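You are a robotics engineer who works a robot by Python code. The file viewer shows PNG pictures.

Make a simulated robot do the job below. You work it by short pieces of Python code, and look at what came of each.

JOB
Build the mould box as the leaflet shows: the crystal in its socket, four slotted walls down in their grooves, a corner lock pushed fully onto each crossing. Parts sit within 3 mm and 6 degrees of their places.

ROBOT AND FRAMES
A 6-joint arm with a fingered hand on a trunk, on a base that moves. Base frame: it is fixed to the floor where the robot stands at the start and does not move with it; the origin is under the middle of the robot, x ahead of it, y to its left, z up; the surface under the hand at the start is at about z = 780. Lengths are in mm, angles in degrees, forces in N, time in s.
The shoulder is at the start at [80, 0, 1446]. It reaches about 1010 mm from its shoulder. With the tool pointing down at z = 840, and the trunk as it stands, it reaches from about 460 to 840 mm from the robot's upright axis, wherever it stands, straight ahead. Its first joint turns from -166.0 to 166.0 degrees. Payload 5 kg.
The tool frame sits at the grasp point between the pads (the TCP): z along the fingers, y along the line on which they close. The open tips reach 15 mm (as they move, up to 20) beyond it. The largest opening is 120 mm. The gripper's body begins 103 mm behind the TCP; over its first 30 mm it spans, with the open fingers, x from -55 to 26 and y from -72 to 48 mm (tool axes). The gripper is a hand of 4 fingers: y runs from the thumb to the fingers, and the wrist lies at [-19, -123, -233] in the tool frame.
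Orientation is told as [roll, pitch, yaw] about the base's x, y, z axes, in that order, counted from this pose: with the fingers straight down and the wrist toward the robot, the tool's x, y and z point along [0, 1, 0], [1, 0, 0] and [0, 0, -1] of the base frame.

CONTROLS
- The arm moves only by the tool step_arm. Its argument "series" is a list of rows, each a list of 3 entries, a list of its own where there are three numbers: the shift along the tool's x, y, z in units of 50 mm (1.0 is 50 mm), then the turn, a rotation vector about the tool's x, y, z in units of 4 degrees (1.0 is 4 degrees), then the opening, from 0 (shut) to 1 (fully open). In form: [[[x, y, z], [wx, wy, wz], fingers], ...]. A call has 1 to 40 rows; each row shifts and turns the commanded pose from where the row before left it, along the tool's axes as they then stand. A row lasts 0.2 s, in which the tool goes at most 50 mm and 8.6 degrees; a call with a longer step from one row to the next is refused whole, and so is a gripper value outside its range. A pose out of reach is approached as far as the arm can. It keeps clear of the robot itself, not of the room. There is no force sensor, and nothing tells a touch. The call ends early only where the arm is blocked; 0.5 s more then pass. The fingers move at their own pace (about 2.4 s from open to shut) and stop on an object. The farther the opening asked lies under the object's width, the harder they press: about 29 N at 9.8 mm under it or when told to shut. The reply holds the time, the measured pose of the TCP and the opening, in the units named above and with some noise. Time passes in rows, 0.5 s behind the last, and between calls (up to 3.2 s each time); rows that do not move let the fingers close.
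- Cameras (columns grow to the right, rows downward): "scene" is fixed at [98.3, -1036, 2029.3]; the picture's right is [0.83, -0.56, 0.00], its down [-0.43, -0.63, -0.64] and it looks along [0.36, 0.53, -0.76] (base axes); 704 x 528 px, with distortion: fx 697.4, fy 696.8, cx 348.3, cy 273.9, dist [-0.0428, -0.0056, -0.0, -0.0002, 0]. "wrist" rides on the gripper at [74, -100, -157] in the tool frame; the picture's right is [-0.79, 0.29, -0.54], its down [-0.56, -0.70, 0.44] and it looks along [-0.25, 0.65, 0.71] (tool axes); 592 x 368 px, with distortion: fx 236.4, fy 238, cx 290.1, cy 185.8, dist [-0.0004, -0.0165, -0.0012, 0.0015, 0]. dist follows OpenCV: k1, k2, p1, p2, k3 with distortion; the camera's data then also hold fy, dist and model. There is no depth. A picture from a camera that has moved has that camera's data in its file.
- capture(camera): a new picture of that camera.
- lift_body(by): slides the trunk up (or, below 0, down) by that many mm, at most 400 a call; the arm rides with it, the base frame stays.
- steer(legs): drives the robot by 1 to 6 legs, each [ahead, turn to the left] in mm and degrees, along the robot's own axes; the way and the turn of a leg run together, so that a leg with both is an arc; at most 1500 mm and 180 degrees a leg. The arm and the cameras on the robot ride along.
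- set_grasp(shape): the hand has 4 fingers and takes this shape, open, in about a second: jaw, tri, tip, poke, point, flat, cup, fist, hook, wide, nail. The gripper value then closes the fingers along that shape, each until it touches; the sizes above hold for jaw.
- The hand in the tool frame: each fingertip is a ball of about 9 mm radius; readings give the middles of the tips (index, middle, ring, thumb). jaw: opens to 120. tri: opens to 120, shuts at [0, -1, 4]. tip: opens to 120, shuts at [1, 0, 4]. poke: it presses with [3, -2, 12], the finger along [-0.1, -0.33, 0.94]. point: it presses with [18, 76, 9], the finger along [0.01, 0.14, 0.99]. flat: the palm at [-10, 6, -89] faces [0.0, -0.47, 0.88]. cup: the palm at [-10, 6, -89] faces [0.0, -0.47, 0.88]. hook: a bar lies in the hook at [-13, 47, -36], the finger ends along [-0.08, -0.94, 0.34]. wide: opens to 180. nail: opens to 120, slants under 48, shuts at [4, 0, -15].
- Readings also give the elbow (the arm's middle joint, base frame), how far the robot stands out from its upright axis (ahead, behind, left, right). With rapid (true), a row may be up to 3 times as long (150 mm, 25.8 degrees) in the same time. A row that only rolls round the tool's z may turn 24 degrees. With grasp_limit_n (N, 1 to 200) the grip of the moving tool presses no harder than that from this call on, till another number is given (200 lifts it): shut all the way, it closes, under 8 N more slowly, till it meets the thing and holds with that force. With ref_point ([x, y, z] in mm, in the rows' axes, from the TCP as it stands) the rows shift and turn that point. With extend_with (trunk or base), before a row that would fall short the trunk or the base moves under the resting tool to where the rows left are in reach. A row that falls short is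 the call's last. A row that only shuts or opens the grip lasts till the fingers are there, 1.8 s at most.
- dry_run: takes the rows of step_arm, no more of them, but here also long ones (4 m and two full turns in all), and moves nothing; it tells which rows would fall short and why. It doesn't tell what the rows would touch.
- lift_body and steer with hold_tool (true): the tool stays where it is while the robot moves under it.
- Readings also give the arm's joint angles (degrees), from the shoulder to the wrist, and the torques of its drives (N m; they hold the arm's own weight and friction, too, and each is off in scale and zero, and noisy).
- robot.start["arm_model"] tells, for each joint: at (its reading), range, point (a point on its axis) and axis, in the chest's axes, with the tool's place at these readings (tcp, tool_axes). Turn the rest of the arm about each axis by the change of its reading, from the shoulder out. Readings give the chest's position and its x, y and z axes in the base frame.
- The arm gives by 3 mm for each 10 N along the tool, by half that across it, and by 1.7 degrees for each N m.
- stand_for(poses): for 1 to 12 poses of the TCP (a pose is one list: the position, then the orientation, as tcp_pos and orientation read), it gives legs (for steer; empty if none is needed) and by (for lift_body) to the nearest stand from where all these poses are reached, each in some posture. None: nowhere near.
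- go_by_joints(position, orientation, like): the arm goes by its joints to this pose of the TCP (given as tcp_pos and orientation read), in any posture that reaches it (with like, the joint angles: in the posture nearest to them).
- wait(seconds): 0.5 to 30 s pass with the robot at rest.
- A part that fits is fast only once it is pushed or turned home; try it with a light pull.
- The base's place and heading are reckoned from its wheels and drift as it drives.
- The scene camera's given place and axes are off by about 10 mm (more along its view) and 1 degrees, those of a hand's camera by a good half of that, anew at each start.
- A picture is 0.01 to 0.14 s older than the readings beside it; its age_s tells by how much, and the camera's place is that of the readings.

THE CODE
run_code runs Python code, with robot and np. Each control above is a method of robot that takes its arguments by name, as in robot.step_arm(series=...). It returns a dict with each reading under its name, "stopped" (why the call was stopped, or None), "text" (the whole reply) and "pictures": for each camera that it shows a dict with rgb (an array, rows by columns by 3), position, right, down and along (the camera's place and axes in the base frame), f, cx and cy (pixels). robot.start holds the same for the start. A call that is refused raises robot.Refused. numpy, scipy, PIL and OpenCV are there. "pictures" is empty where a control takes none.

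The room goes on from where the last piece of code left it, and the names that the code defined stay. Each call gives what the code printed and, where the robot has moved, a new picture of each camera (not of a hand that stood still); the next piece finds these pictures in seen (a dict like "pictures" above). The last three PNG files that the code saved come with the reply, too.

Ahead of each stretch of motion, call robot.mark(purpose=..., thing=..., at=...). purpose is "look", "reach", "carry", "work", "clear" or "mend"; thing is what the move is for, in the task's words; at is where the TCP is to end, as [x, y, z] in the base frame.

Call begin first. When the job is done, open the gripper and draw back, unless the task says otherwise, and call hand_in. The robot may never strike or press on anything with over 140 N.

Request:
begin()

```text
The code runs in /workdir/runs/start0.
t: 0.0
tcp_pos: [590.2, -77.8, 1014.4]
orientation: [0.0, 0.0, -0.1]
gripper_width: 119.6
shape: jaw
fingertips: [[8.3, 67.6, 3.7], [-14.5, 69.2, 4.7], [-35.7, 68.5, 0.2], [0.4, -69.3, 1.6]]
joint angles: [14.0, 11.3, 0.0, 119.8, 8.4, -94.9, -10.5]
joint torques: [2.18, 15.98, 0.43, 6.64, 0.19, 1.5, 0.0]
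elbow: [192.5, -27.9, 1053.3]
trunk travel left (down, up): [-725.0, 115.0]
robot x, y, heading: [0.9, 1.1, -0.1]
stands out: [682.0, 296.0, 338.0, 338.0]
chest position: [0.2, 0.1, 1445.7]
chest axes: [[1.0, 0.0, -0.0001], [0.0, 1.0, 0.0], [0.0001, 0.0, 1.0]]
at 0 s; pictures: scene, wrist
```

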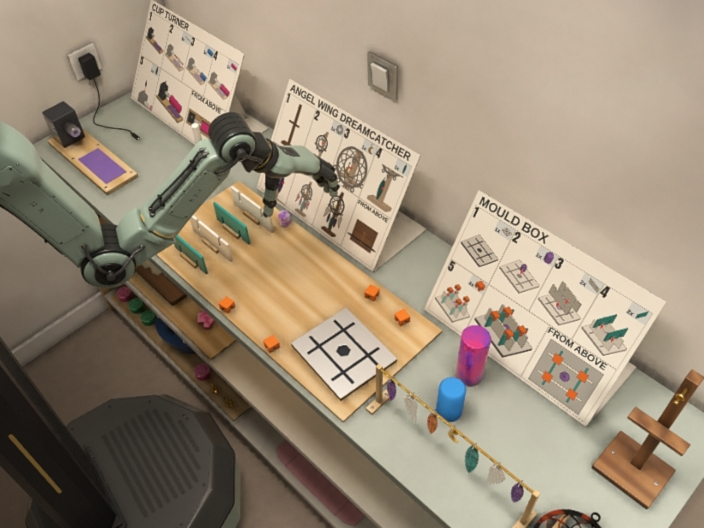

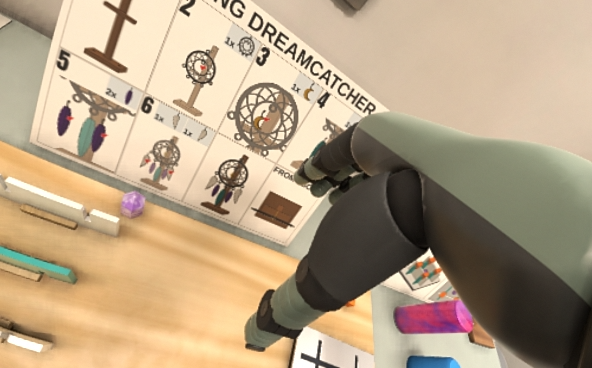

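```python
import numpy as np, cv2, os
from PIL import Image
print(robot.start.keys())
print(robot.start['arm_model'])
for k,v in robot.start['pictures'].items():
    print(k,{a:b for a,b in v.items() if a!='rgb'})
print(os.getcwd(), os.listdir('.'))
def crop(pic,box,s,name,interp=cv2.INTER_CUBIC):
    im=pic['rgb'] if isinstance(pic,dict) else pic
    x0,y0,x1,y1=box
    c=cv2.resize(np.ascontiguousarray(im[y0:y1,x0:x1]),None,fx=s,fy=s,interpolation=interp)
    Image.fromarray(c).save(name)
S0=robot.start['pictures']['scene'];W0=robot.start['pictures']['wrist']
crop(S0,(420,180,680,430),5,'a.png')
crop(S0,(150,170,450,430),4,'b.png')
crop(W0,(0,0,592,368),2.5,'c.png')
```

```text
dict_keys(['stopped', 'text', 't', 'tcp_pos', 'orientation', 'gripper_width', 'shape', 'fingertips', 'joint angles', 'joint torques', 'elbow', 'trunk travel left (down, up)', 'robot x, y, heading', 'stands out', 'chest position', 'chest axes', 'pictures', 'arm_model'])
{'at': [14.0, 11.3, 0.0, 119.8, 8.4, -94.86, -10.52], 'range': [[-164.0, 164.0], [-66.0, 124.0], [0.0, 0.0], [2.0, 147.0], [-164.0, 164.0], [-115.0, 115.0], [-172.0, 172.0]], 'point': [[79.9, 0.0, 105.1], [79.9, 0.0, 0.1], [103.1, -5.8, -119.7], [194.1, -28.5, -391.6], [298.3, -54.4, -349.2], [467.3, -96.6, -197.3], [509.5, -96.6, -253.2]], 'axis': [[0.0001, 0.0, -1.0], [-0.242, -0.9703, 0.0], [0.0, 0.0, 0.0], [-0.242, -0.9703, 0.0], [0.7311, -0.1823, 0.6574], [-0.1462, -0.9831, -0.11], [0.602, -0.0002, -0.7985]], 'slides': [False, False, False, False, False, False, False], 'tcp': [590.3, -77.2, -430.3], 'tool_axes': [[0.0005, 1.0, 0.0002], [1.0, -0.0005, 0.0003], [0.0003, 0.0002, -1.0]]}
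scene {'position': array([   98.3, -1036. ,  2029.3]), 'right': array([ 0.8281, -0.5605,  0.    ]), 'down': array([-0.4287, -0.6334, -0.6442]), 'along': array([ 0.3611,  0.5335, -0.7648]), 'f': 697.4, 'cx': 348.3, 'cy': 273.9, 'fy': 696.8, 'dist': array([-0.0428, -0.0056, -0.    , -0.0002,  0.    ]), 'model': 'radial', 'age_s': 0.044}
wrist {'position': array([ 490.7,   -2.4, 1172.8]), 'right': array([ 0.2869, -0.7893,  0.5429]), 'down': array([-0.7007, -0.5593, -0.443 ]), 'along': array([ 0.6533, -0.2533, -0.7134]), 'f': 236.4, 'cx': 290.1, 'cy': 185.8, 'fy': 238.0, 'dist': array([-0.0004, -0.0165, -0.0012,  0.0015,  0.    ]), 'model': 'radial', 'age_s': 0.041}
/workdir/runs/start0 ['now.json', '.link', '.new', '.mark', '.shown', 'printed.txt', 'pics']
at 0 s; pictures: a.png, b.png, c.png
```

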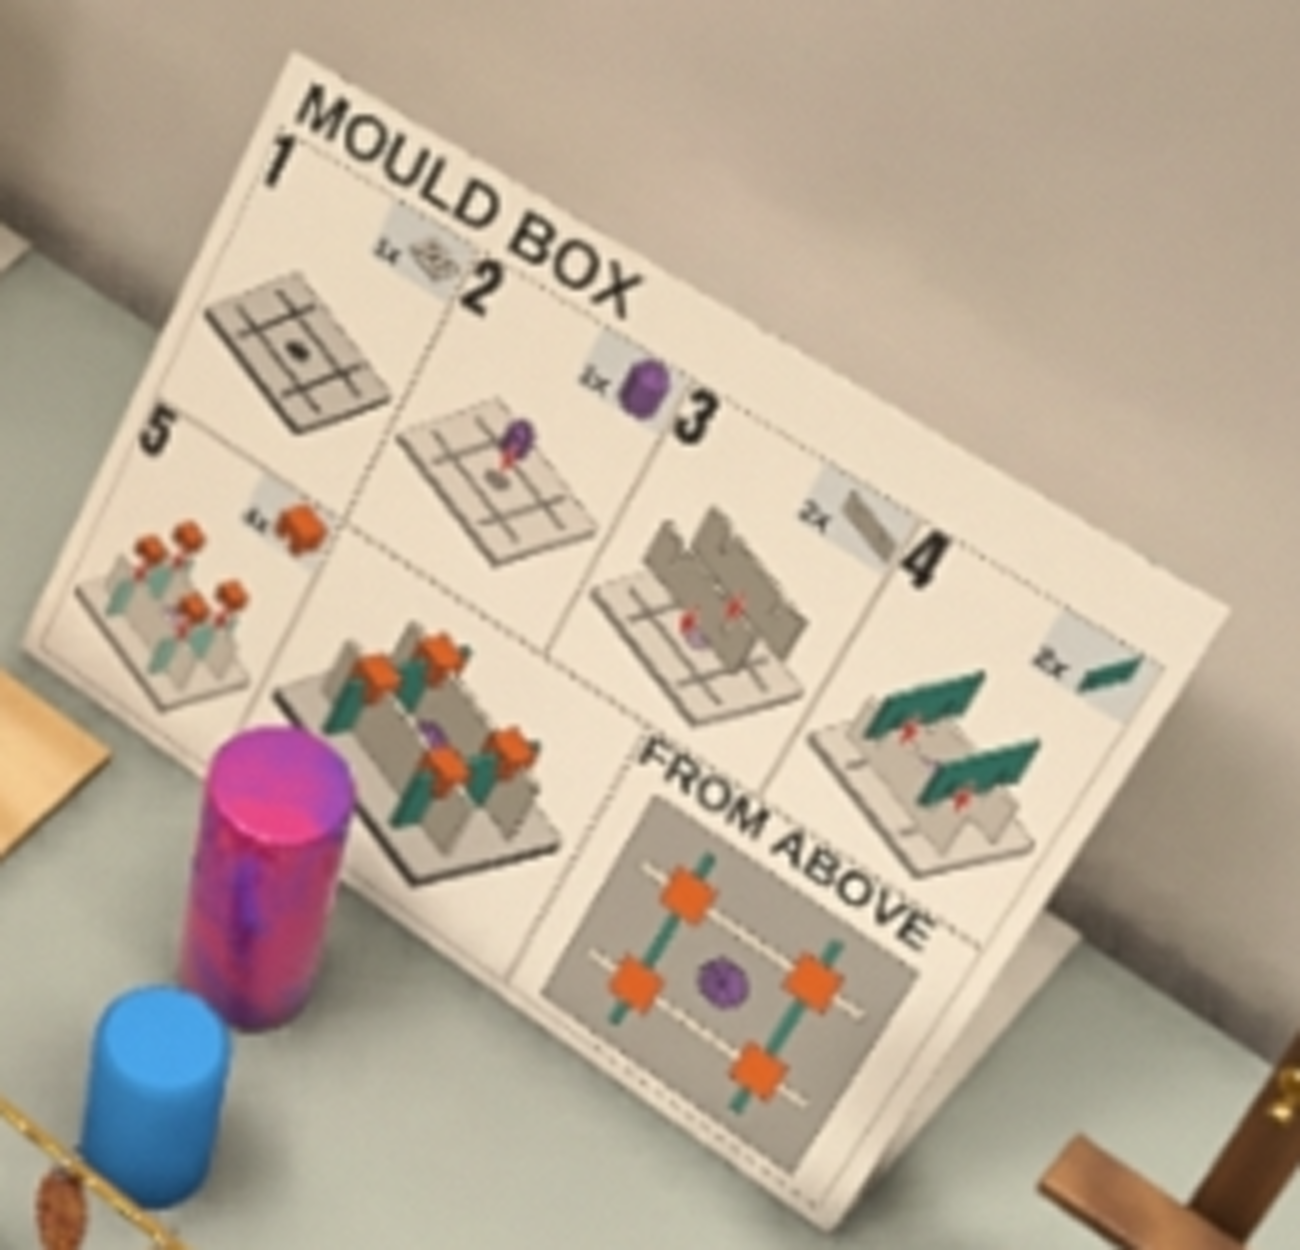

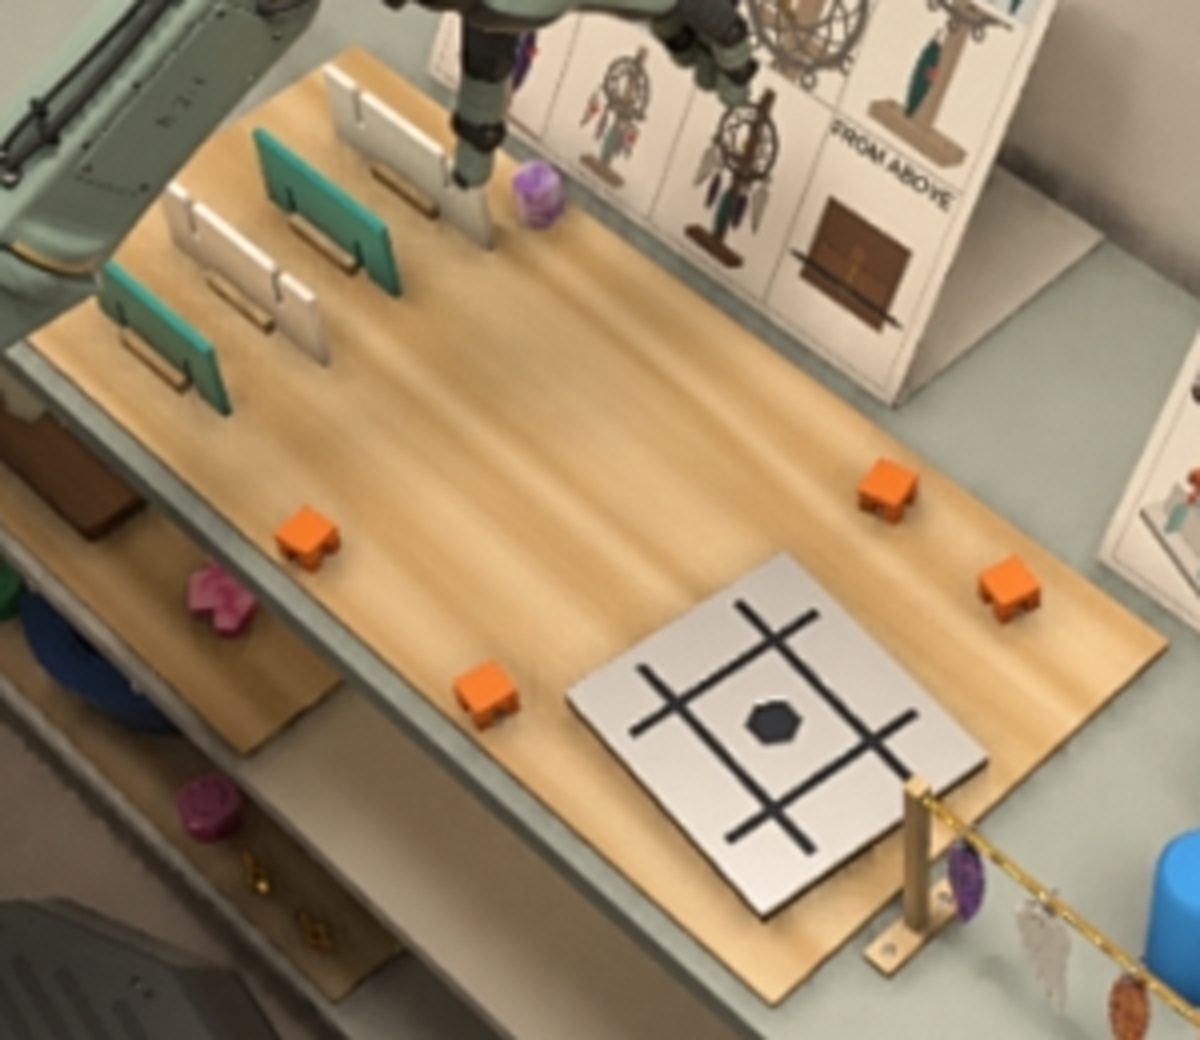

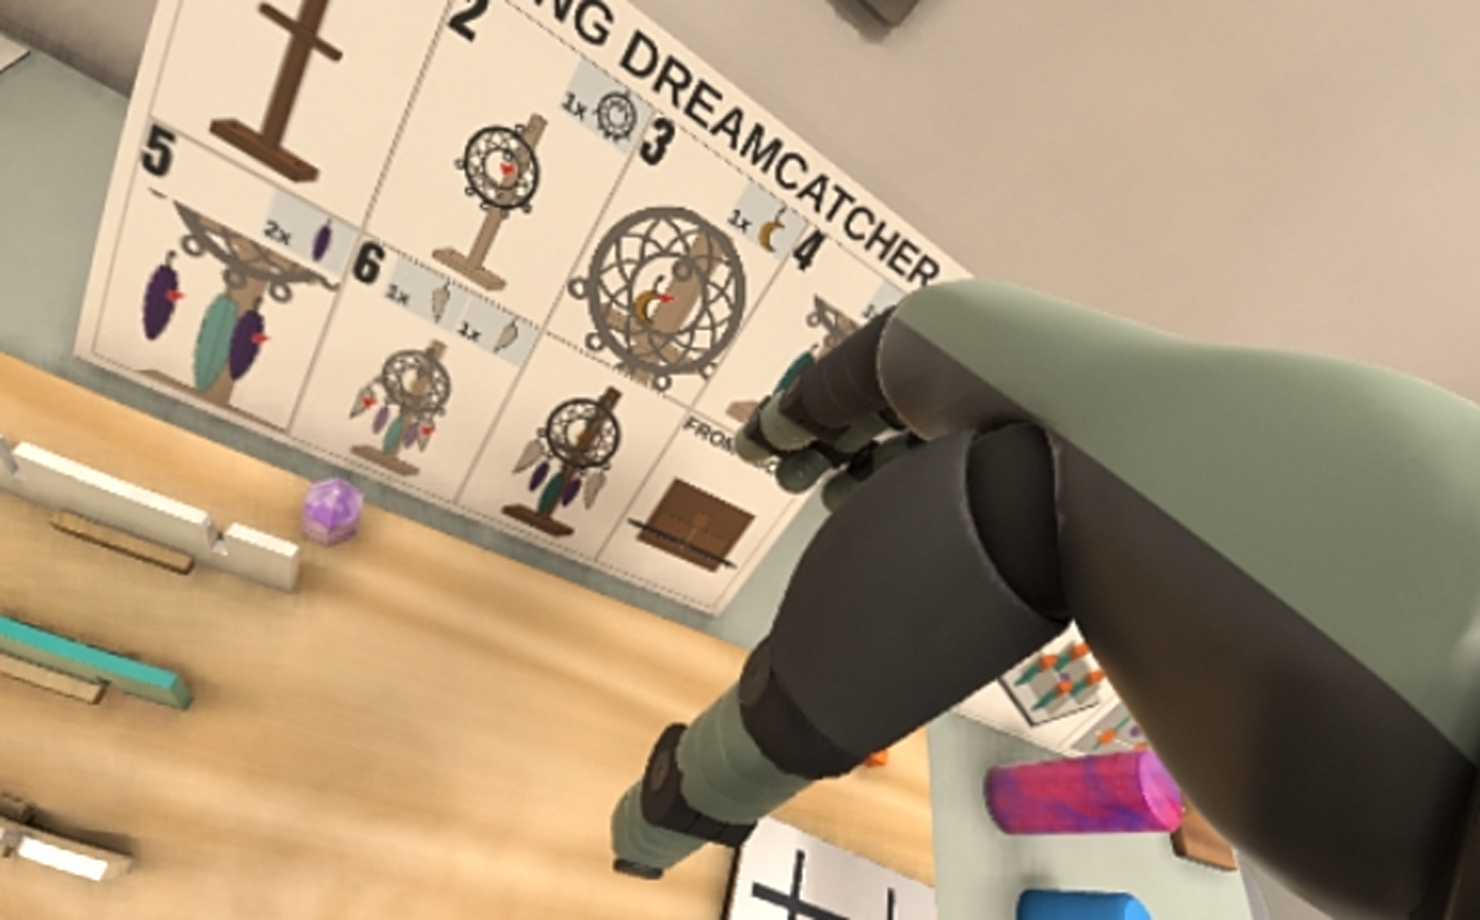

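```python
from scipy.spatial.transform import Rotation as Rot
def cap(cam,n=8):
    ps=[robot.capture(camera=cam)['pictures'][cam] for i in range(n)]
    p=dict(ps[-1])
    p['rgb']=np.clip(np.mean([q['rgb'].astype(float) for q in ps],0)+.5,0,255).astype(np.uint8)
    p['rgbf']=np.mean([q['rgb'].astype(float) for q in ps],0)
    for k in ['position','right','down','along']:
        p[k]=np.mean([q[k] for q in ps],0)
    p['spread']=np.std([q['position'] for q in ps],0)
    return p
r=robot.capture(camera='scene'); print(r.keys(), r['text'])
S0=cap('scene',12);W0=cap('wrist',12)
print(W0['spread'],W0['position'])
def Kd(p): return np.array([[p['f'],0,p['cx']],[0,p['fy'],p['cy']],[0,0,1.]]),np.array(p['dist'],float)
def Rc(p):
    M=np.array([p['right'],p['down'],p['along']]).T
    u,s,vt=np.linalg.svd(M);return u@vt
def ray(p,uv):
    K,d=Kd(p)
    uv=np.array(uv,float).reshape(-1,1,2)
    n=cv2.undistortPointsIter(uv,K,d,None,None,(3,50,1e-9)).reshape(-1,2)
    v=np.c_[n,np.ones(len(n))]@Rc(p).T
    return v/np.linalg.norm(v,axis=1)[:,None]
def onz(p,uv,z):
    v=ray(p,uv);o=np.array(p['position'])
    t=(np.array(z)-o[2])/v[:,2]
    return o+v*t[:,None]
def proj(p,P):
    K,d=Kd(p)
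    P=np.array(P,float).reshape(-1,3)
    c=(P-np.array(p['position']))@Rc(p)
    return cv2.projectPoints(c,np.zeros(3),np.zeros(3),K,d)[0].reshape(-1,2)
def rect(p,z,xr,yr,s,name=None,grid=20):
    # top view: image right = -y, image down = -x
    xs=np.arange(xr[1],xr[0],-1/s);ys=np.arange(yr[1],yr[0],-1/s)
    Y,X=np.meshgrid(ys,xs)
    P=np.c_[X.ravel(),Y.ravel(),np.full(X.size,z)]
    uv=proj(p,P).reshape(X.shape+(2,)).astype(np.float32)
    im=cv2.remap(p['rgb'],uv[...,0],uv[...,1],cv2.INTER_CUBIC)
    if grid:
        for x in range(int(np.ceil(xr[0]/grid)*grid),int(xr[1]),grid):
            v=int(round((xr[1]-x)*s)); cv2.line(im,(0,v),(12,v),(0,0,255),1); cv2.putText(im,str(x),(14,v+4),0,0.4,(0,0,255),1)
        for y in range(int(np.ceil(yr[0]/grid)*grid),int(yr[1]),grid):
            u=int(round((yr[1]-y)*s)); cv2.line(im,(u,0),(u,12),(0,0,255),1); cv2.putText(im,str(y),(u-14,24),0,0.35,(0,0,255),1)
    if name: Image.fromarray(im).save(name)
    return im
rect(S0,780,(380,820),(-520,220),2,'a.png')
crop(S0,(160,175,310,290),9,'b.png')
crop(S0,(250,270,430,410),8,'c.png')
```

```text
dict_keys(['stopped', 'text', 'taken', 'pictures']) taken
[1.13686838e-13 4.44089210e-16 2.27373675e-13] [ 490.7   -2.4 1172.8]
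at 0 s; pictures: a.png, b.png, c.png
```

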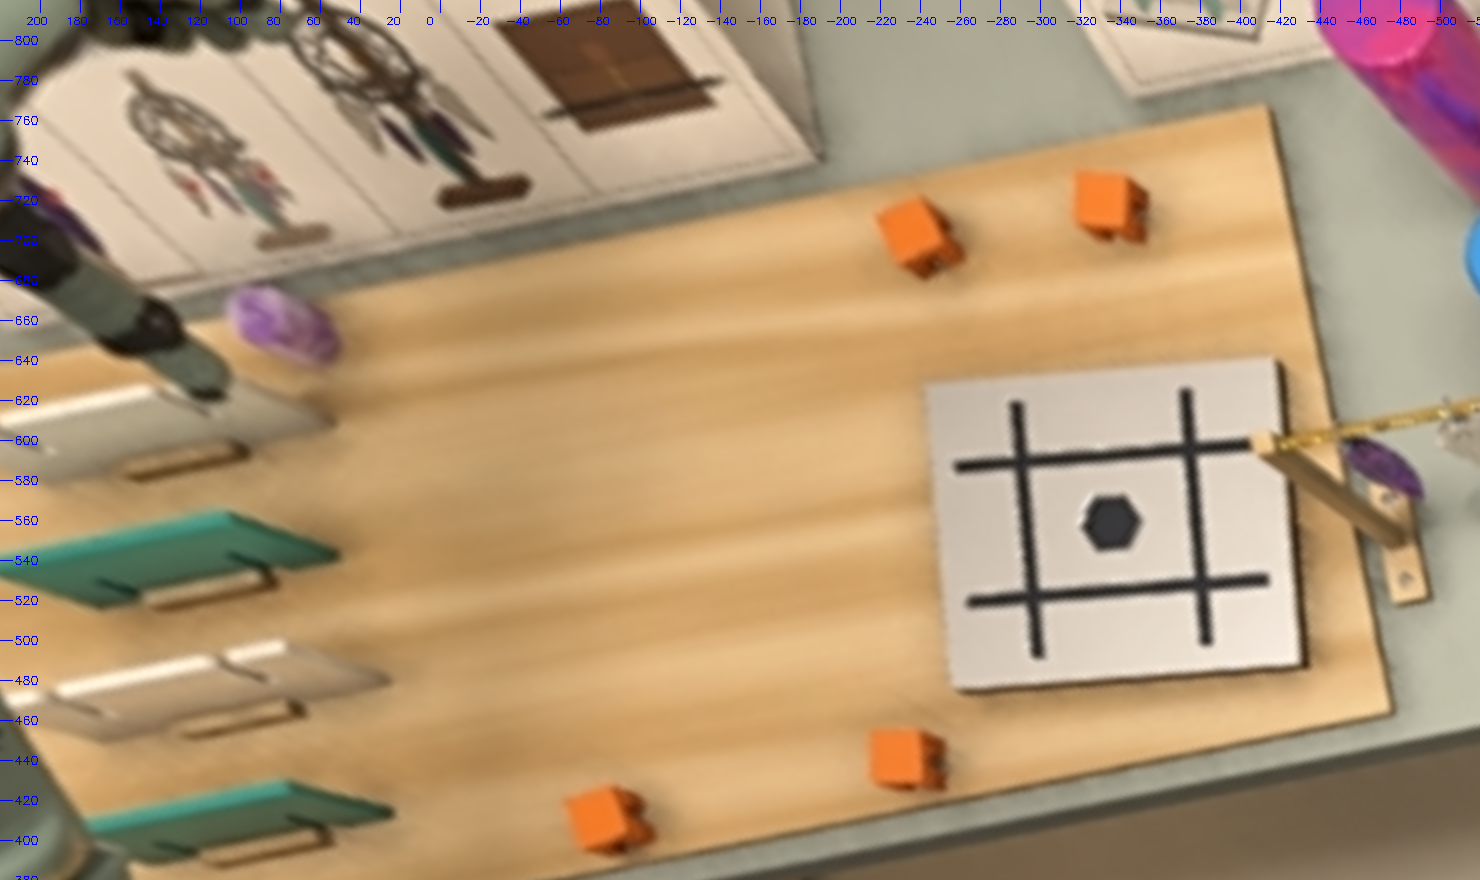

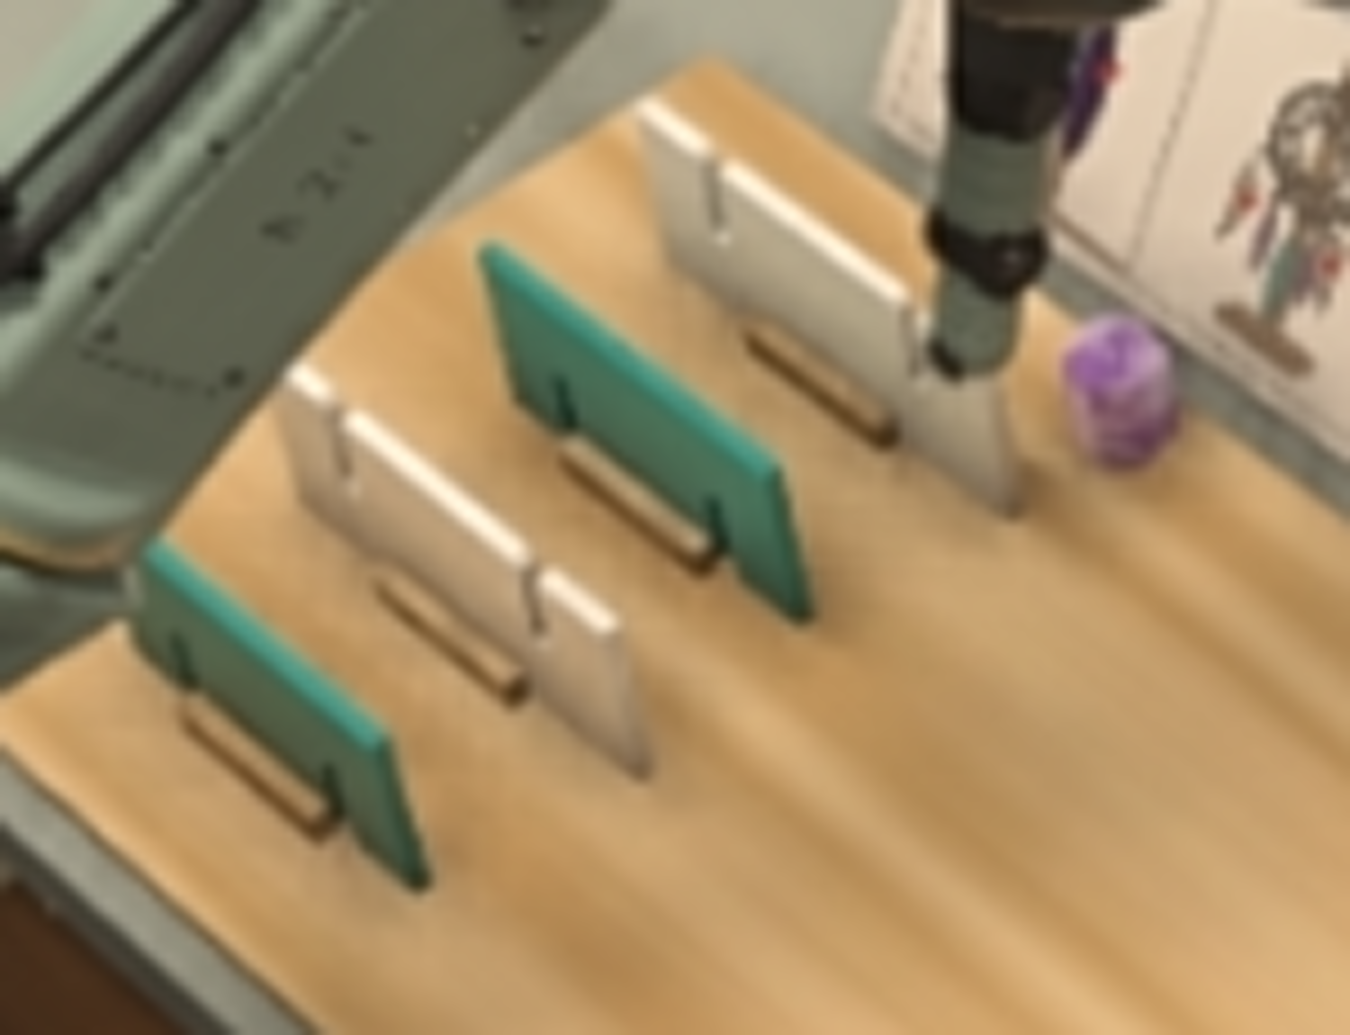

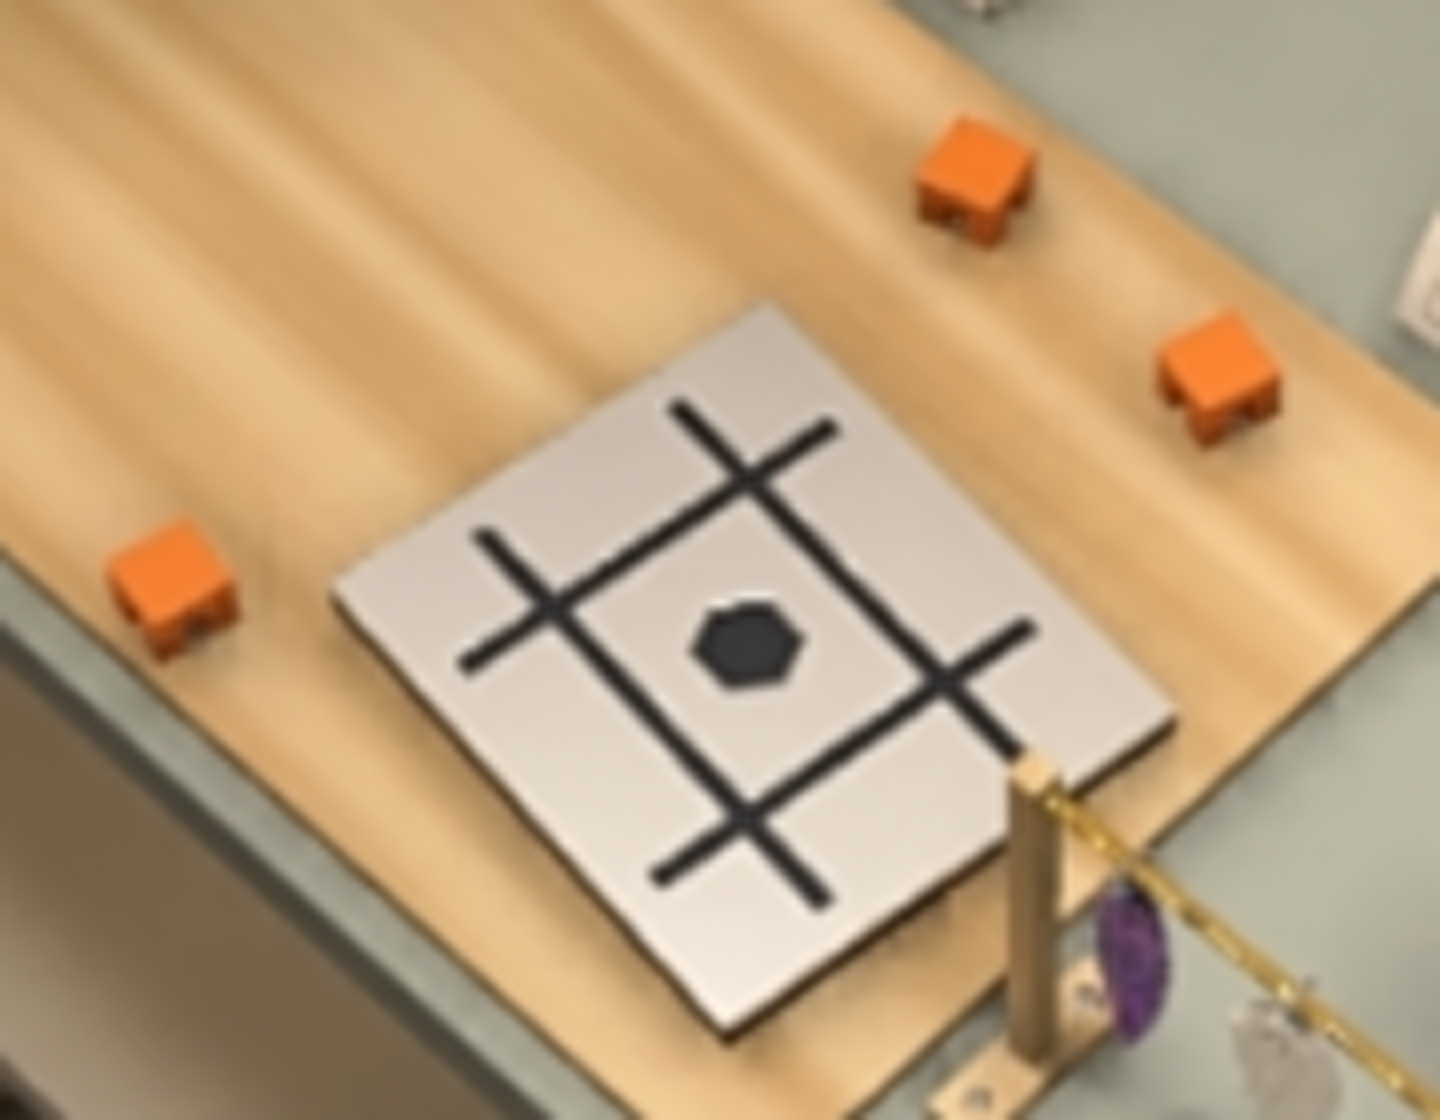

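```python
def px(box,s,*uv):
    uv=np.array(uv,float).reshape(-1,2)
    return np.array(box[:2])+(uv+.5)/s-.5
def tri(obs):
    A=np.zeros((3,3));b=np.zeros(3)
    for p,uv in obs:
        v=ray(p,uv)[0];M=np.eye(3)-np.outer(v,v);A+=M;b+=M@p['position']
    X=np.linalg.solve(A,b)
    return X,[np.round(proj(p,X)[0]-np.ravel(uv),1) for p,uv in obs]
def vert(p,uvb,uvt,z0):
    B=onz(p,uvb,z0)[0]
    zs=np.arange(z0,z0+400,.2);P=np.c_[np.full(len(zs),B[0]),np.full(len(zs),B[1]),zs]
    e=np.linalg.norm(proj(p,P)-np.ravel(uvt),axis=1);i=e.argmin()
    return B.round(1),round(zs[i]-z0,1),round(e[i],2)
np.set_printoptions(suppress=True,precision=2,linewidth=160)
bb=(160,175);bc=(250,270)
print('near white',vert(S0,px(bb,9,645,775),px(bb,9,612,628),780))
print('far green',vert(S0,px(bb,9,806,618),px(bb,9,770,468),780))
print('near green',vert(S0,px(bb,9,422,885),px(bb,9,382,745),780))
print('lock',vert(S0,px(bc,8,1208,446),px(bc,8,1205,405),780))
print('plate',vert(S0,px(bc,8,730,1048),px(bc,8,728,1028),780))
print('post',vert(S0,px(bc,8,1040,1065),px(bc,8,1033,793),783))
crop(W0,(0,150,160,368),6,'a.png')
crop(W0,(110,180,160,230),20,'b.png')
crop(S0,(270,205,300,235),30,'c.png')
```

```text
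near white (array([480.2,  26. , 780. ]), np.float64(57.8), np.float64(0.48))
far green (array([542.9,  51.7, 780. ]), np.float64(59.0), np.float64(1.32))
near green (array([413.9,  24.8, 780. ]), np.float64(55.8), np.float64(0.68))
lock (array([ 700.4, -352.1,  780. ]), np.float64(18.8), np.float64(0.87))
plate (array([ 486.6, -435.2,  780. ]), np.float64(10.0), np.float64(0.21))
post (array([ 547.9, -484.7,  783. ]), np.float64(127.0), np.float64(3.22))
at 0 s; pictures: a.png, b.png, c.png
```

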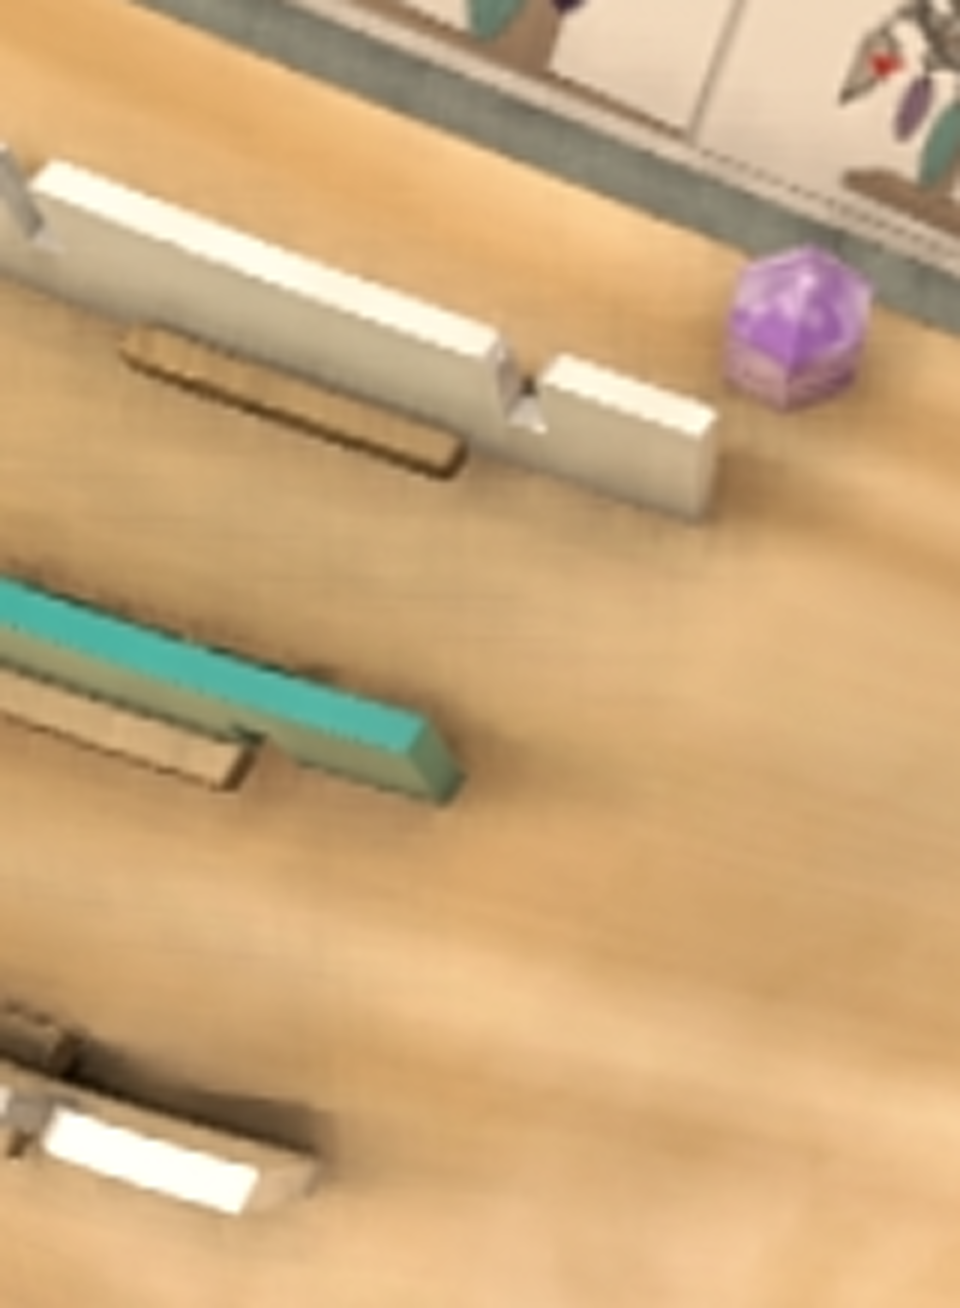

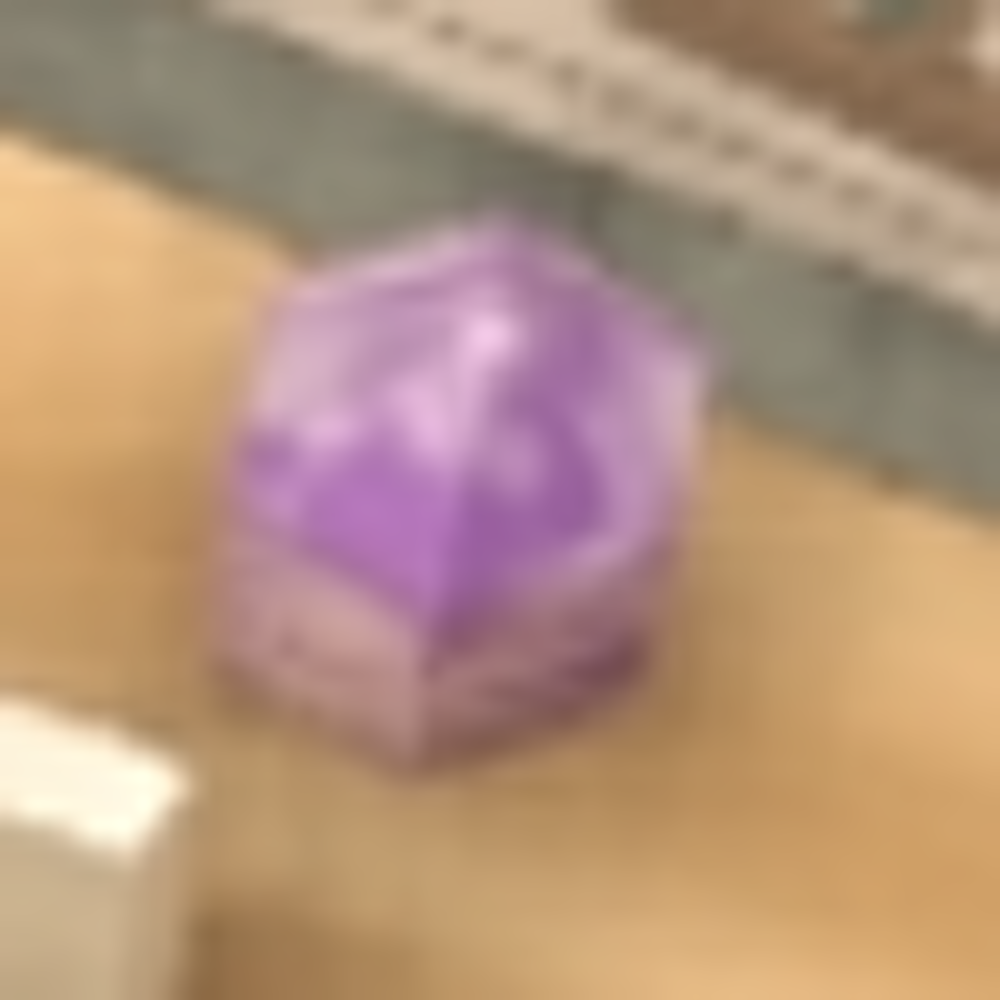

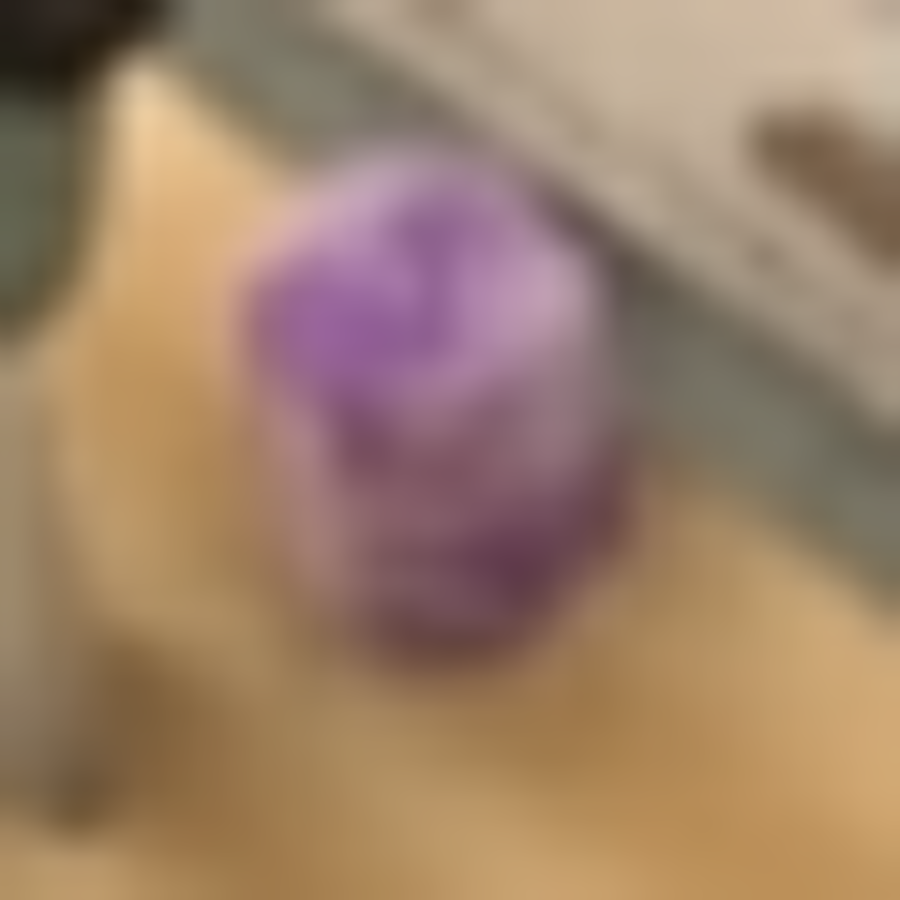

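```python
ba=(0,150);bw=(110,180)
print('crystal base',onz(W0,px(bw,20,215,668,410,778,650,680),780))
print('apex',tri([(W0,px(bw,20,490,335)),(S0,px((270,205),30,415,260))]))
print(vert(W0,px(bw,20,410,778),px(bw,20,432,645),780))
print('shoulder',onz(W0,px(bw,20,432,645,690,525,710,355,510,205,270,295,222,490),812))
print('far white',vert(W0,px(ba,6,700,520),px(ba,6,700,440),780))
print('far green',vert(W0,px(ba,6,445,805),px(ba,6,405,755),780))
print('near white top',onz(W0,px(ba,6,240,1213,258,1170),837))
print('leaflet corner', tri([(W0,px((0,0),2.5,718,615)),(S0,px((150,170),4,895,405))]))
print('leaflet corner L', tri([(W0,px((0,0),2.5,75,355)),(S0,px((150,170),4,428,75))]))
print('leaflet top R', tri([(W0,px((0,0),2.5,975,278)),(S0,np.array([420,153.]))]))
print('leaflet "3"', tri([(W0,px((0,0),2.5,655,140)),(S0,np.array([348,135.]))]))
R0=np.array([[0,1,0],[1,0,0],[0,0,-1.]]).T
def Rof(o): return Rot.from_euler('xyz',o,degrees=True).as_matrix()@R0
def rows_to(p0,Ra,p1,Rb,n,g):
    out=[];rv=Rot.from_matrix(Ra.T@Rb).as_rotvec()
    for i in range(n):
        R=Ra@Rot.from_rotvec(rv*i/n).as_matrix()
        d=R.T@(np.array(p1,float)-p0)/n
        out.append([(d/50).tolist(),(np.degrees(rv)/n/4).tolist(),g])
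    return out
p0=np.array([590.3,-77.2,1015.]);
for name,p,y in [('cry',(650,70,805),40),('cry',(650,70,805),-20),('fw',(595,130,825),11),('ng',(400,90,825),11),('ng up',(400,90,900),11),('nw',(465,100,825),11),('plate',(560,-336,830),4),('plate g',(560,-294,830),-86),('plate g',(560,-378,830),-86),('plate g',(560,-378,830),94),('l1',(405,-90,795),20),('l2',(440,-240,795),0),('l3',(697,-245,795),30),('l4',(712,-340,795),0)]:
    r=robot.dry_run(series=rows_to(p0,R0,p,Rof([0,0,y]),10,1.0))
    print(name,p,y,r['text'])
```

```text
crystal base [[614.36  83.76 780.  ]
 [614.35  68.84 780.  ]
 [629.05  60.85 780.  ]]
apex (array([651.32,  83.98, 788.79]), [array([ 4.3, -4.5]), array([-2.8,  2. ])])
(array([614.4,  68.8, 780. ]), np.float64(26.6), np.float64(0.07))
shoulder [[612.55  67.71 812.  ]
 [628.47  60.51 812.  ]
 [639.74  67.19 812.  ]
 [641.7   83.85 812.  ]
 [627.56  90.85 812.  ]
 [614.55  84.22 812.  ]]
far white (array([584.6,  66.7, 780. ]), np.float64(55.6), np.float64(0.47))
far green (array([515.3,  67.5, 780. ]), np.float64(58.0), np.float64(0.27))
near white top [[451.46  42.85 837.  ]
 [457.35  44.46 837.  ]]
leaflet corner (array([ 732.36, -189.13,  772.23]), [array([ 2.9, -5.4]), array([-3.7,  3.7])])
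leaflet corner L (array([667.3 , 268.47, 723.24]), [array([ 6.8, -4.1]), array([-3.6,  1.8])])
leaflet top R (array([ 878.42, -158.27, 1043.49]), [array([ 1.3, -3.8]), array([-0.4,  2.8])])
leaflet "3" (array([830.24,  46.67, 988.78]), [array([-0.1,  1.7]), array([-0. , -0.9])])
cry (650, 70, 805) 40 every row is in reach
fingertips at the last pose, as now bent (base frame): [[697.0, 120.0, 802.0], [712.0, 104.0, 801.0], [726.0, 87.0, 806.0], [597.0, 26.0, 804.0]]
cry (650, 70, 805) -20 every row is in reach
fingertips at the last pose, as now bent (base frame): [[717.0, 54.0, 802.0], [710.0, 33.0, 801.0], [703.0, 12.0, 806.0], [585.0, 94.0, 804.0]]
fw (595, 130, 825) 11 every row is in reach
fingertips at the last pose, as now bent (base frame): [[661.0, 151.0, 822.0], [666.0, 129.0, 821.0], [670.0, 108.0, 826.0], [528.0, 117.0, 824.0]]
ng (400, 90, 825) 11 would fall short: row 8, 9, 10 (row 8: the arm would meet the robot's body; short by 22.0 mm and 1.0 degrees; no clear posture reaches the last pose from here; it does with the base -100.0 mm ahead and 0.0 to the left; it does with the tool turned by [-3.0, 15.0, 0.0] degrees about the base axes; with extend_with the robot looks for a place from which the rows are in reach)
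fingertips at the last pose, as now bent (base frame): [[466.0, 111.0, 822.0], [471.0, 89.0, 821.0], [475.0, 68.0, 825.0], [333.0, 77.0, 823.0]]
ng up (400, 90, 900) 11 would fall short: row 9, 10 (row 9: the arm would meet the robot's body; short by 27.0 mm and 1.0 degrees; the last pose is in reach with the trunk moved by -100.0 mm; with extend_with the robot looks for a place from which the rows are in reach)
fingertips at the last pose, as now bent (base frame): [[466.0, 111.0, 897.0], [471.0, 89.0, 896.0], [475.0, 68.0, 900.0], [333.0, 77.0, 898.0]]
nw (465, 100, 825) 11 every row is in reach
fingertips at the last pose, as now bent (base frame): [[531.0, 121.0, 822.0], [536.0, 99.0, 821.0], [540.0, 78.0, 826.0], [398.0, 87.0, 823.0]]
plate (560, -336, 830) 4 every row is in reach
fingertips at the last pose, as now bent (base frame): [[627.0, -323.0, 826.0], [630.0, -345.0, 825.0], [631.0, -367.0, 830.0], [491.0, -341.0, 828.0]]
plate g (560, -294, 830) -86 every row is in reach
fingertips at the last pose, as now bent (base frame): [[573.0, -361.0, 826.0], [551.0, -364.0, 825.0], [529.0, -365.0, 830.0], [555.0, -225.0, 828.0]]
plate g (560, -378, 830) -86 every row is in reach
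fingertips at the last pose, as now bent (base frame): [[573.0, -445.0, 826.0], [551.0, -448.0, 825.0], [529.0, -449.0, 830.0], [555.0, -309.0, 828.0]]
plate g (560, -378, 830) 94 would fall short: row 9, 10 (row 9: the arm is stretched; short by 20.0 mm and 5.0 degrees; the last pose is in reach with the trunk moved by -150.0 mm; with extend_with the robot looks for a place from which the rows are in reach)
fingertips at the last pose, as now bent (base frame): [[547.0, -311.0, 826.0], [569.0, -308.0, 825.0], [591.0, -307.0, 830.0], [565.0, -447.0, 828.0]]
l1 (405, -90, 795) 20 every row is in reach
fingertips at the last pose, as now bent (base frame): [[466.0, -59.0, 791.0], [475.0, -79.0, 790.0], [482.0, -100.0, 795.0], [340.0, -113.0, 793.0]]
l2 (440, -240, 795) 0 every row is in reach
fingertips at the last pose, as now bent (base frame): [[508.0, -232.0, 791.0], [509.0, -254.0, 790.0], [509.0, -276.0, 795.0], [371.0, -240.0, 793.0]]
l3 (697, -245, 795) 30 every row is in reach
fingertips at the last pose, as now bent (base frame): [[752.0, -204.0, 791.0], [764.0, -223.0, 790.0], [775.0, -242.0, 795.0], [637.0, -280.0, 793.0]]
l4 (712, -340, 795) 0 every row is in reach
fingertips at the last pose, as now bent (base frame): [[780.0, -332.0, 791.0], [781.0, -354.0, 790.0], [781.0, -376.0, 795.0], [643.0, -340.0, 793.0]]
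at 0 s; pictures: scene, wrist
```

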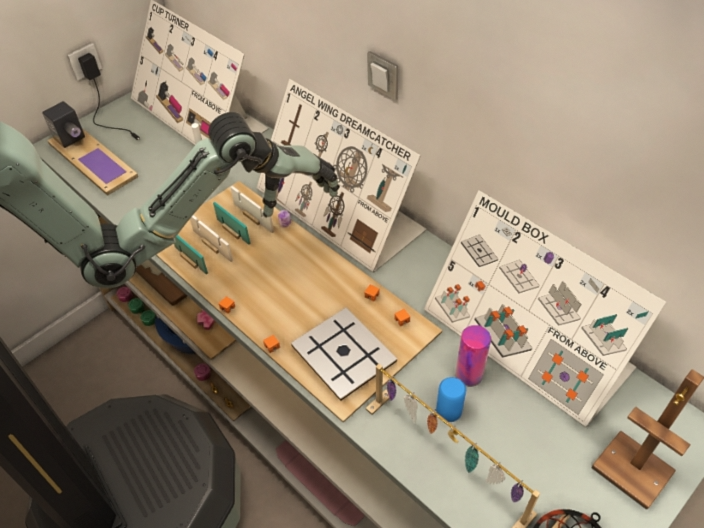

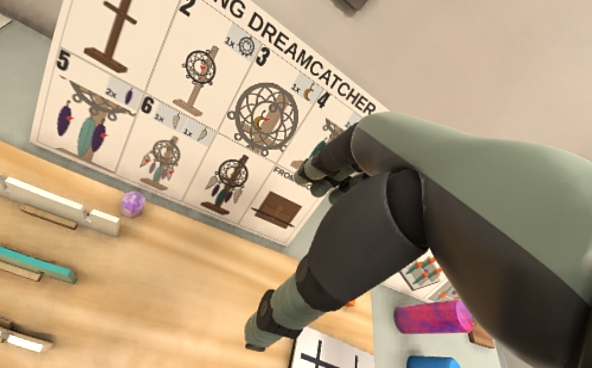

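```python
poses=[[628,76,803,0,0,30],[570,140,828,0,0,11],[375,104,828,0,0,11],[375,104,910,0,0,11],[440,116,828,0,0,11],[535,-325,835,0,0,4],[535,-368,835,0,0,-86],[535,-285,910,0,0,-86],[378,-80,797,0,0,20],[670,-235,797,0,0,30],[686,-330,797,0,0,0],[686,-330,900,0,0,0]]
print(robot.stand_for(poses=poses))
poses2=[list(p) for p in poses]
for p in poses2[2:4]: p[0]-=15
for p in poses2[-2:]: p[0]+=20
print(robot.stand_for(poses=poses2))
for name,p,y in [('ng',(378,104,828),-169),('ng',(378,104,828),191),('ng',(378,104,828),11)]:
    rows=rows_to(p0,R0,(500,0,950),Rof([0,0,y/2]),10,1.0)+rows_to(np.array((500,0,950)),Rof([0,0,y/2]),p,Rof([0,0,y]),10,1.0)
    r=robot.dry_run(series=rows)
    print(name,p,y,r['text'])
for x in [420,440,460]:
  for z in [828,910]:
    print(x,z,robot.dry_run(series=rows_to(p0,R0,(x,104,z),Rof([0,0,11]),10,1.0))['text'][:150])
for x in [740,760,780,800]:
  for z in [797,900]:
    print(x,z,robot.dry_run(series=rows_to(p0,R0,(x,-330,z),Rof([0,0,0]),10,1.0))['text'][:150])
```

```text
{'stopped': None, 'text': 'legs: [[0.0, 63.4], [-167.7, 0.0], [0.0, -63.4]]\nby: -100.0', 'legs': [[0.0, 63.4], [-167.7, 0.0], [0.0, -63.4]], 'by': -100.0, 'pictures': {}}
{'stopped': None, 'text': 'legs: [[0.0, 63.4], [-167.7, 0.0], [0.0, -63.4]]\nby: -100.0', 'legs': [[0.0, 63.4], [-167.7, 0.0], [0.0, -63.4]], 'by': -100.0, 'pictures': {}}
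ng (378, 104, 828) -169 would fall short: row 10, 11, 12, 13, 14, 15, 16, 17, 18, 19, 20 (row 10: joint 5 at its end (1 is at the shoulder); short by 14.0 mm and 8.0 degrees; no clear posture reaches the last pose from here; it does with the tool turned by [6.0, -29.0, 0.0] degrees about the base axes; with extend_with the robot looks for a place from which the rows are in reach)
fingertips at the last pose, as now bent (base frame): [[313.0, 84.0, 824.0], [308.0, 105.0, 823.0], [304.0, 127.0, 828.0], [446.0, 117.0, 827.0]]
ng (378, 104, 828) 191 would fall short: row 9, 10, 11, 12, 13, 14, 15, 16, 17, 18, 19, 20 (row 9: joint 5 at its end (1 is at the shoulder); short by 13.0 mm and 11.0 degrees; no clear posture reaches the last pose from here; it does with the tool turned by [6.0, -29.0, 0.0] degrees about the base axes; with extend_with the robot looks for a place from which the rows are in reach)
fingertips at the last pose, as now bent (base frame): [[313.0, 83.0, 824.0], [308.0, 105.0, 823.0], [304.0, 126.0, 828.0], [446.0, 117.0, 827.0]]
ng (378, 104, 828) 11 would fall short: row 15, 16, 17, 18, 19, 20 (row 15: the arm would meet the robot's body; short by 13.0 mm and 0.0 degrees; no clear posture reaches the last pose from here; it does with the base -100.0 mm ahead and 0.0 to the left; it does with the tool turned by [-6.0, 29.0, 0.0] degrees about the base axes; with extend_with the robot looks for a place from which the rows are in reach)
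fingertips at the last pose, as now bent (base frame): [[444.0, 125.0, 825.0], [449.0, 103.0, 824.0], [453.0, 82.0, 828.0], [311.0, 91.0, 826.0]]
420 828 would fall short: row 9, 10 (row 9: the arm would meet the robot's body; short by 31.0 mm and 1.0 degrees; the last pose is in reach with the trunk mo
420 910 would fall short: row 9, 10 (row 9: the arm would meet the robot's body; short by 3.0 mm and 0.0 degrees; the last pose is in reach with the trunk mov
440 828 would fall short: row 10 (row 10: the arm would meet the robot's body; short by 31.0 mm and 1.0 degrees; the last pose is in reach with the trunk move
440 910 every row is in reach
fingertips at the last pose, as now bent (base frame): [[505.0, 125.0, 907.0], [511.0, 103.0, 906.0], [515.0, 82.0, 911.0], [372
460 828 every row is in reach
fingertips at the last pose, as now bent (base frame): [[525.0, 125.0, 825.0], [531.0, 104.0, 824.0], [535.0, 82.0, 829.0], [392
460 910 every row is in reach
fingertips at the last pose, as now bent (base frame): [[525.0, 125.0, 907.0], [531.0, 104.0, 906.0], [535.0, 82.0, 911.0], [392
740 797 would fall short: row 10 (row 10: the arm is stretched; short by 13.0 mm and 0.0 degrees; the last pose is in reach with the trunk moved by -150.0 mm;
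740 900 every row is in reach
fingertips at the last pose, as now bent (base frame): [[808.0, -322.0, 896.0], [809.0, -344.0, 895.0], [809.0, -366.0, 900.0], 
760 797 would fall short: row 10 (row 10: the arm is stretched; short by 29.0 mm and 0.0 degrees; the last pose is in reach with the trunk moved by -50.0 mm; 
760 900 every row is in reach
fingertips at the last pose, as now bent (base frame): [[828.0, -322.0, 896.0], [829.0, -344.0, 895.0], [829.0, -366.0, 900.0], 
780 797 would fall short: row 9, 10 (row 9: the arm is stretched; short by 7.0 mm and 0.0 degrees; the last pose is in reach with the trunk moved by -100.0 mm
780 900 every row is in reach
fingertips at the last pose, as now bent (base frame): [[848.0, -322.0, 896.0], [849.0, -344.0, 895.0], [849.0, -366.0, 900.0], 
800 797 would fall short: row 9, 10 (row 9: the arm is stretched; short by 21.0 mm and 0.0 degrees; the last pose is in reach with the trunk moved by -150.0 m
800 900 would fall short: row 10 (row 10: the arm is stretched; short by 9.0 mm and 0.0 degrees; the last pose is in reach with the trunk moved by -50.0 mm; w
at 0 s; pictures: scene, wrist
```

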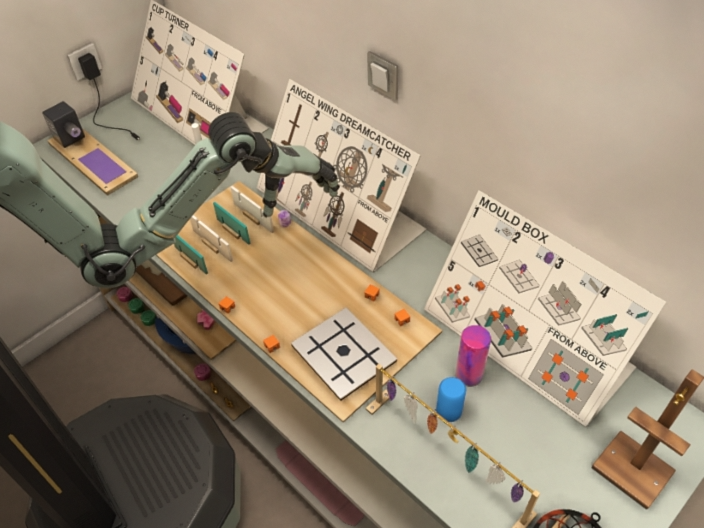

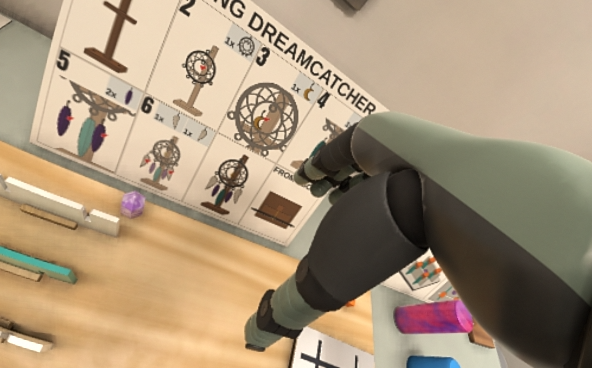

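```python
tests=[('cry',(628,76,803),30),('cryup',(628,76,900),30),('fw',(570,140,828),11),('ng',(372,104,828),11),('ngup',(372,104,920),11),('plate',(535,-325,810),4),('plate',(535,-325,810),34),('pl g',(535,-368,835),-86),('pl g up',(535,-368,920),-86),('pl g',(535,-285,910),-86),('l1',(378,-80,797),20),('l3',(675,-235,797),30),('l3',(675,-235,797),-60),('l4',(695,-335,797),0),('l4up',(695,-335,870),0)]
for B,T in [(70,100),(90,100),(90,150),(70,150),(50,150),(70,200)]:
    out=[]
    for name,p,y in tests:
        t=robot.dry_run(series=rows_to(p0,R0,np.array(p)+[B,0,T],Rof([0,0,y]),10,1.0))['text']
        if not t.startswith('every'): out.append((name,y,t[17:130]))
    print(B,T)
    for o in out: print('   ',o)
```

```text
70 100
90 100
90 150
70 150
    ('ngup', 11, ' row 10 (row 10: joint 3 at its end (1 is at the shoulder); short by 10.0 mm and 0.0 degrees; the last pose is in')
50 150
    ('ngup', 11, ' row 9, 10 (row 9: joint 3 at its end (1 is at the shoulder); short by 13.0 mm and 1.0 degrees; the last pose is ')
70 200
    ('ngup', 11, ' row 9, 10 (row 9: joint 3, 5 at its end (1 is at the shoulder); short by 26.0 mm and 1.0 degrees; the last pose ')
at 0 s; pictures: scene, wrist
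```

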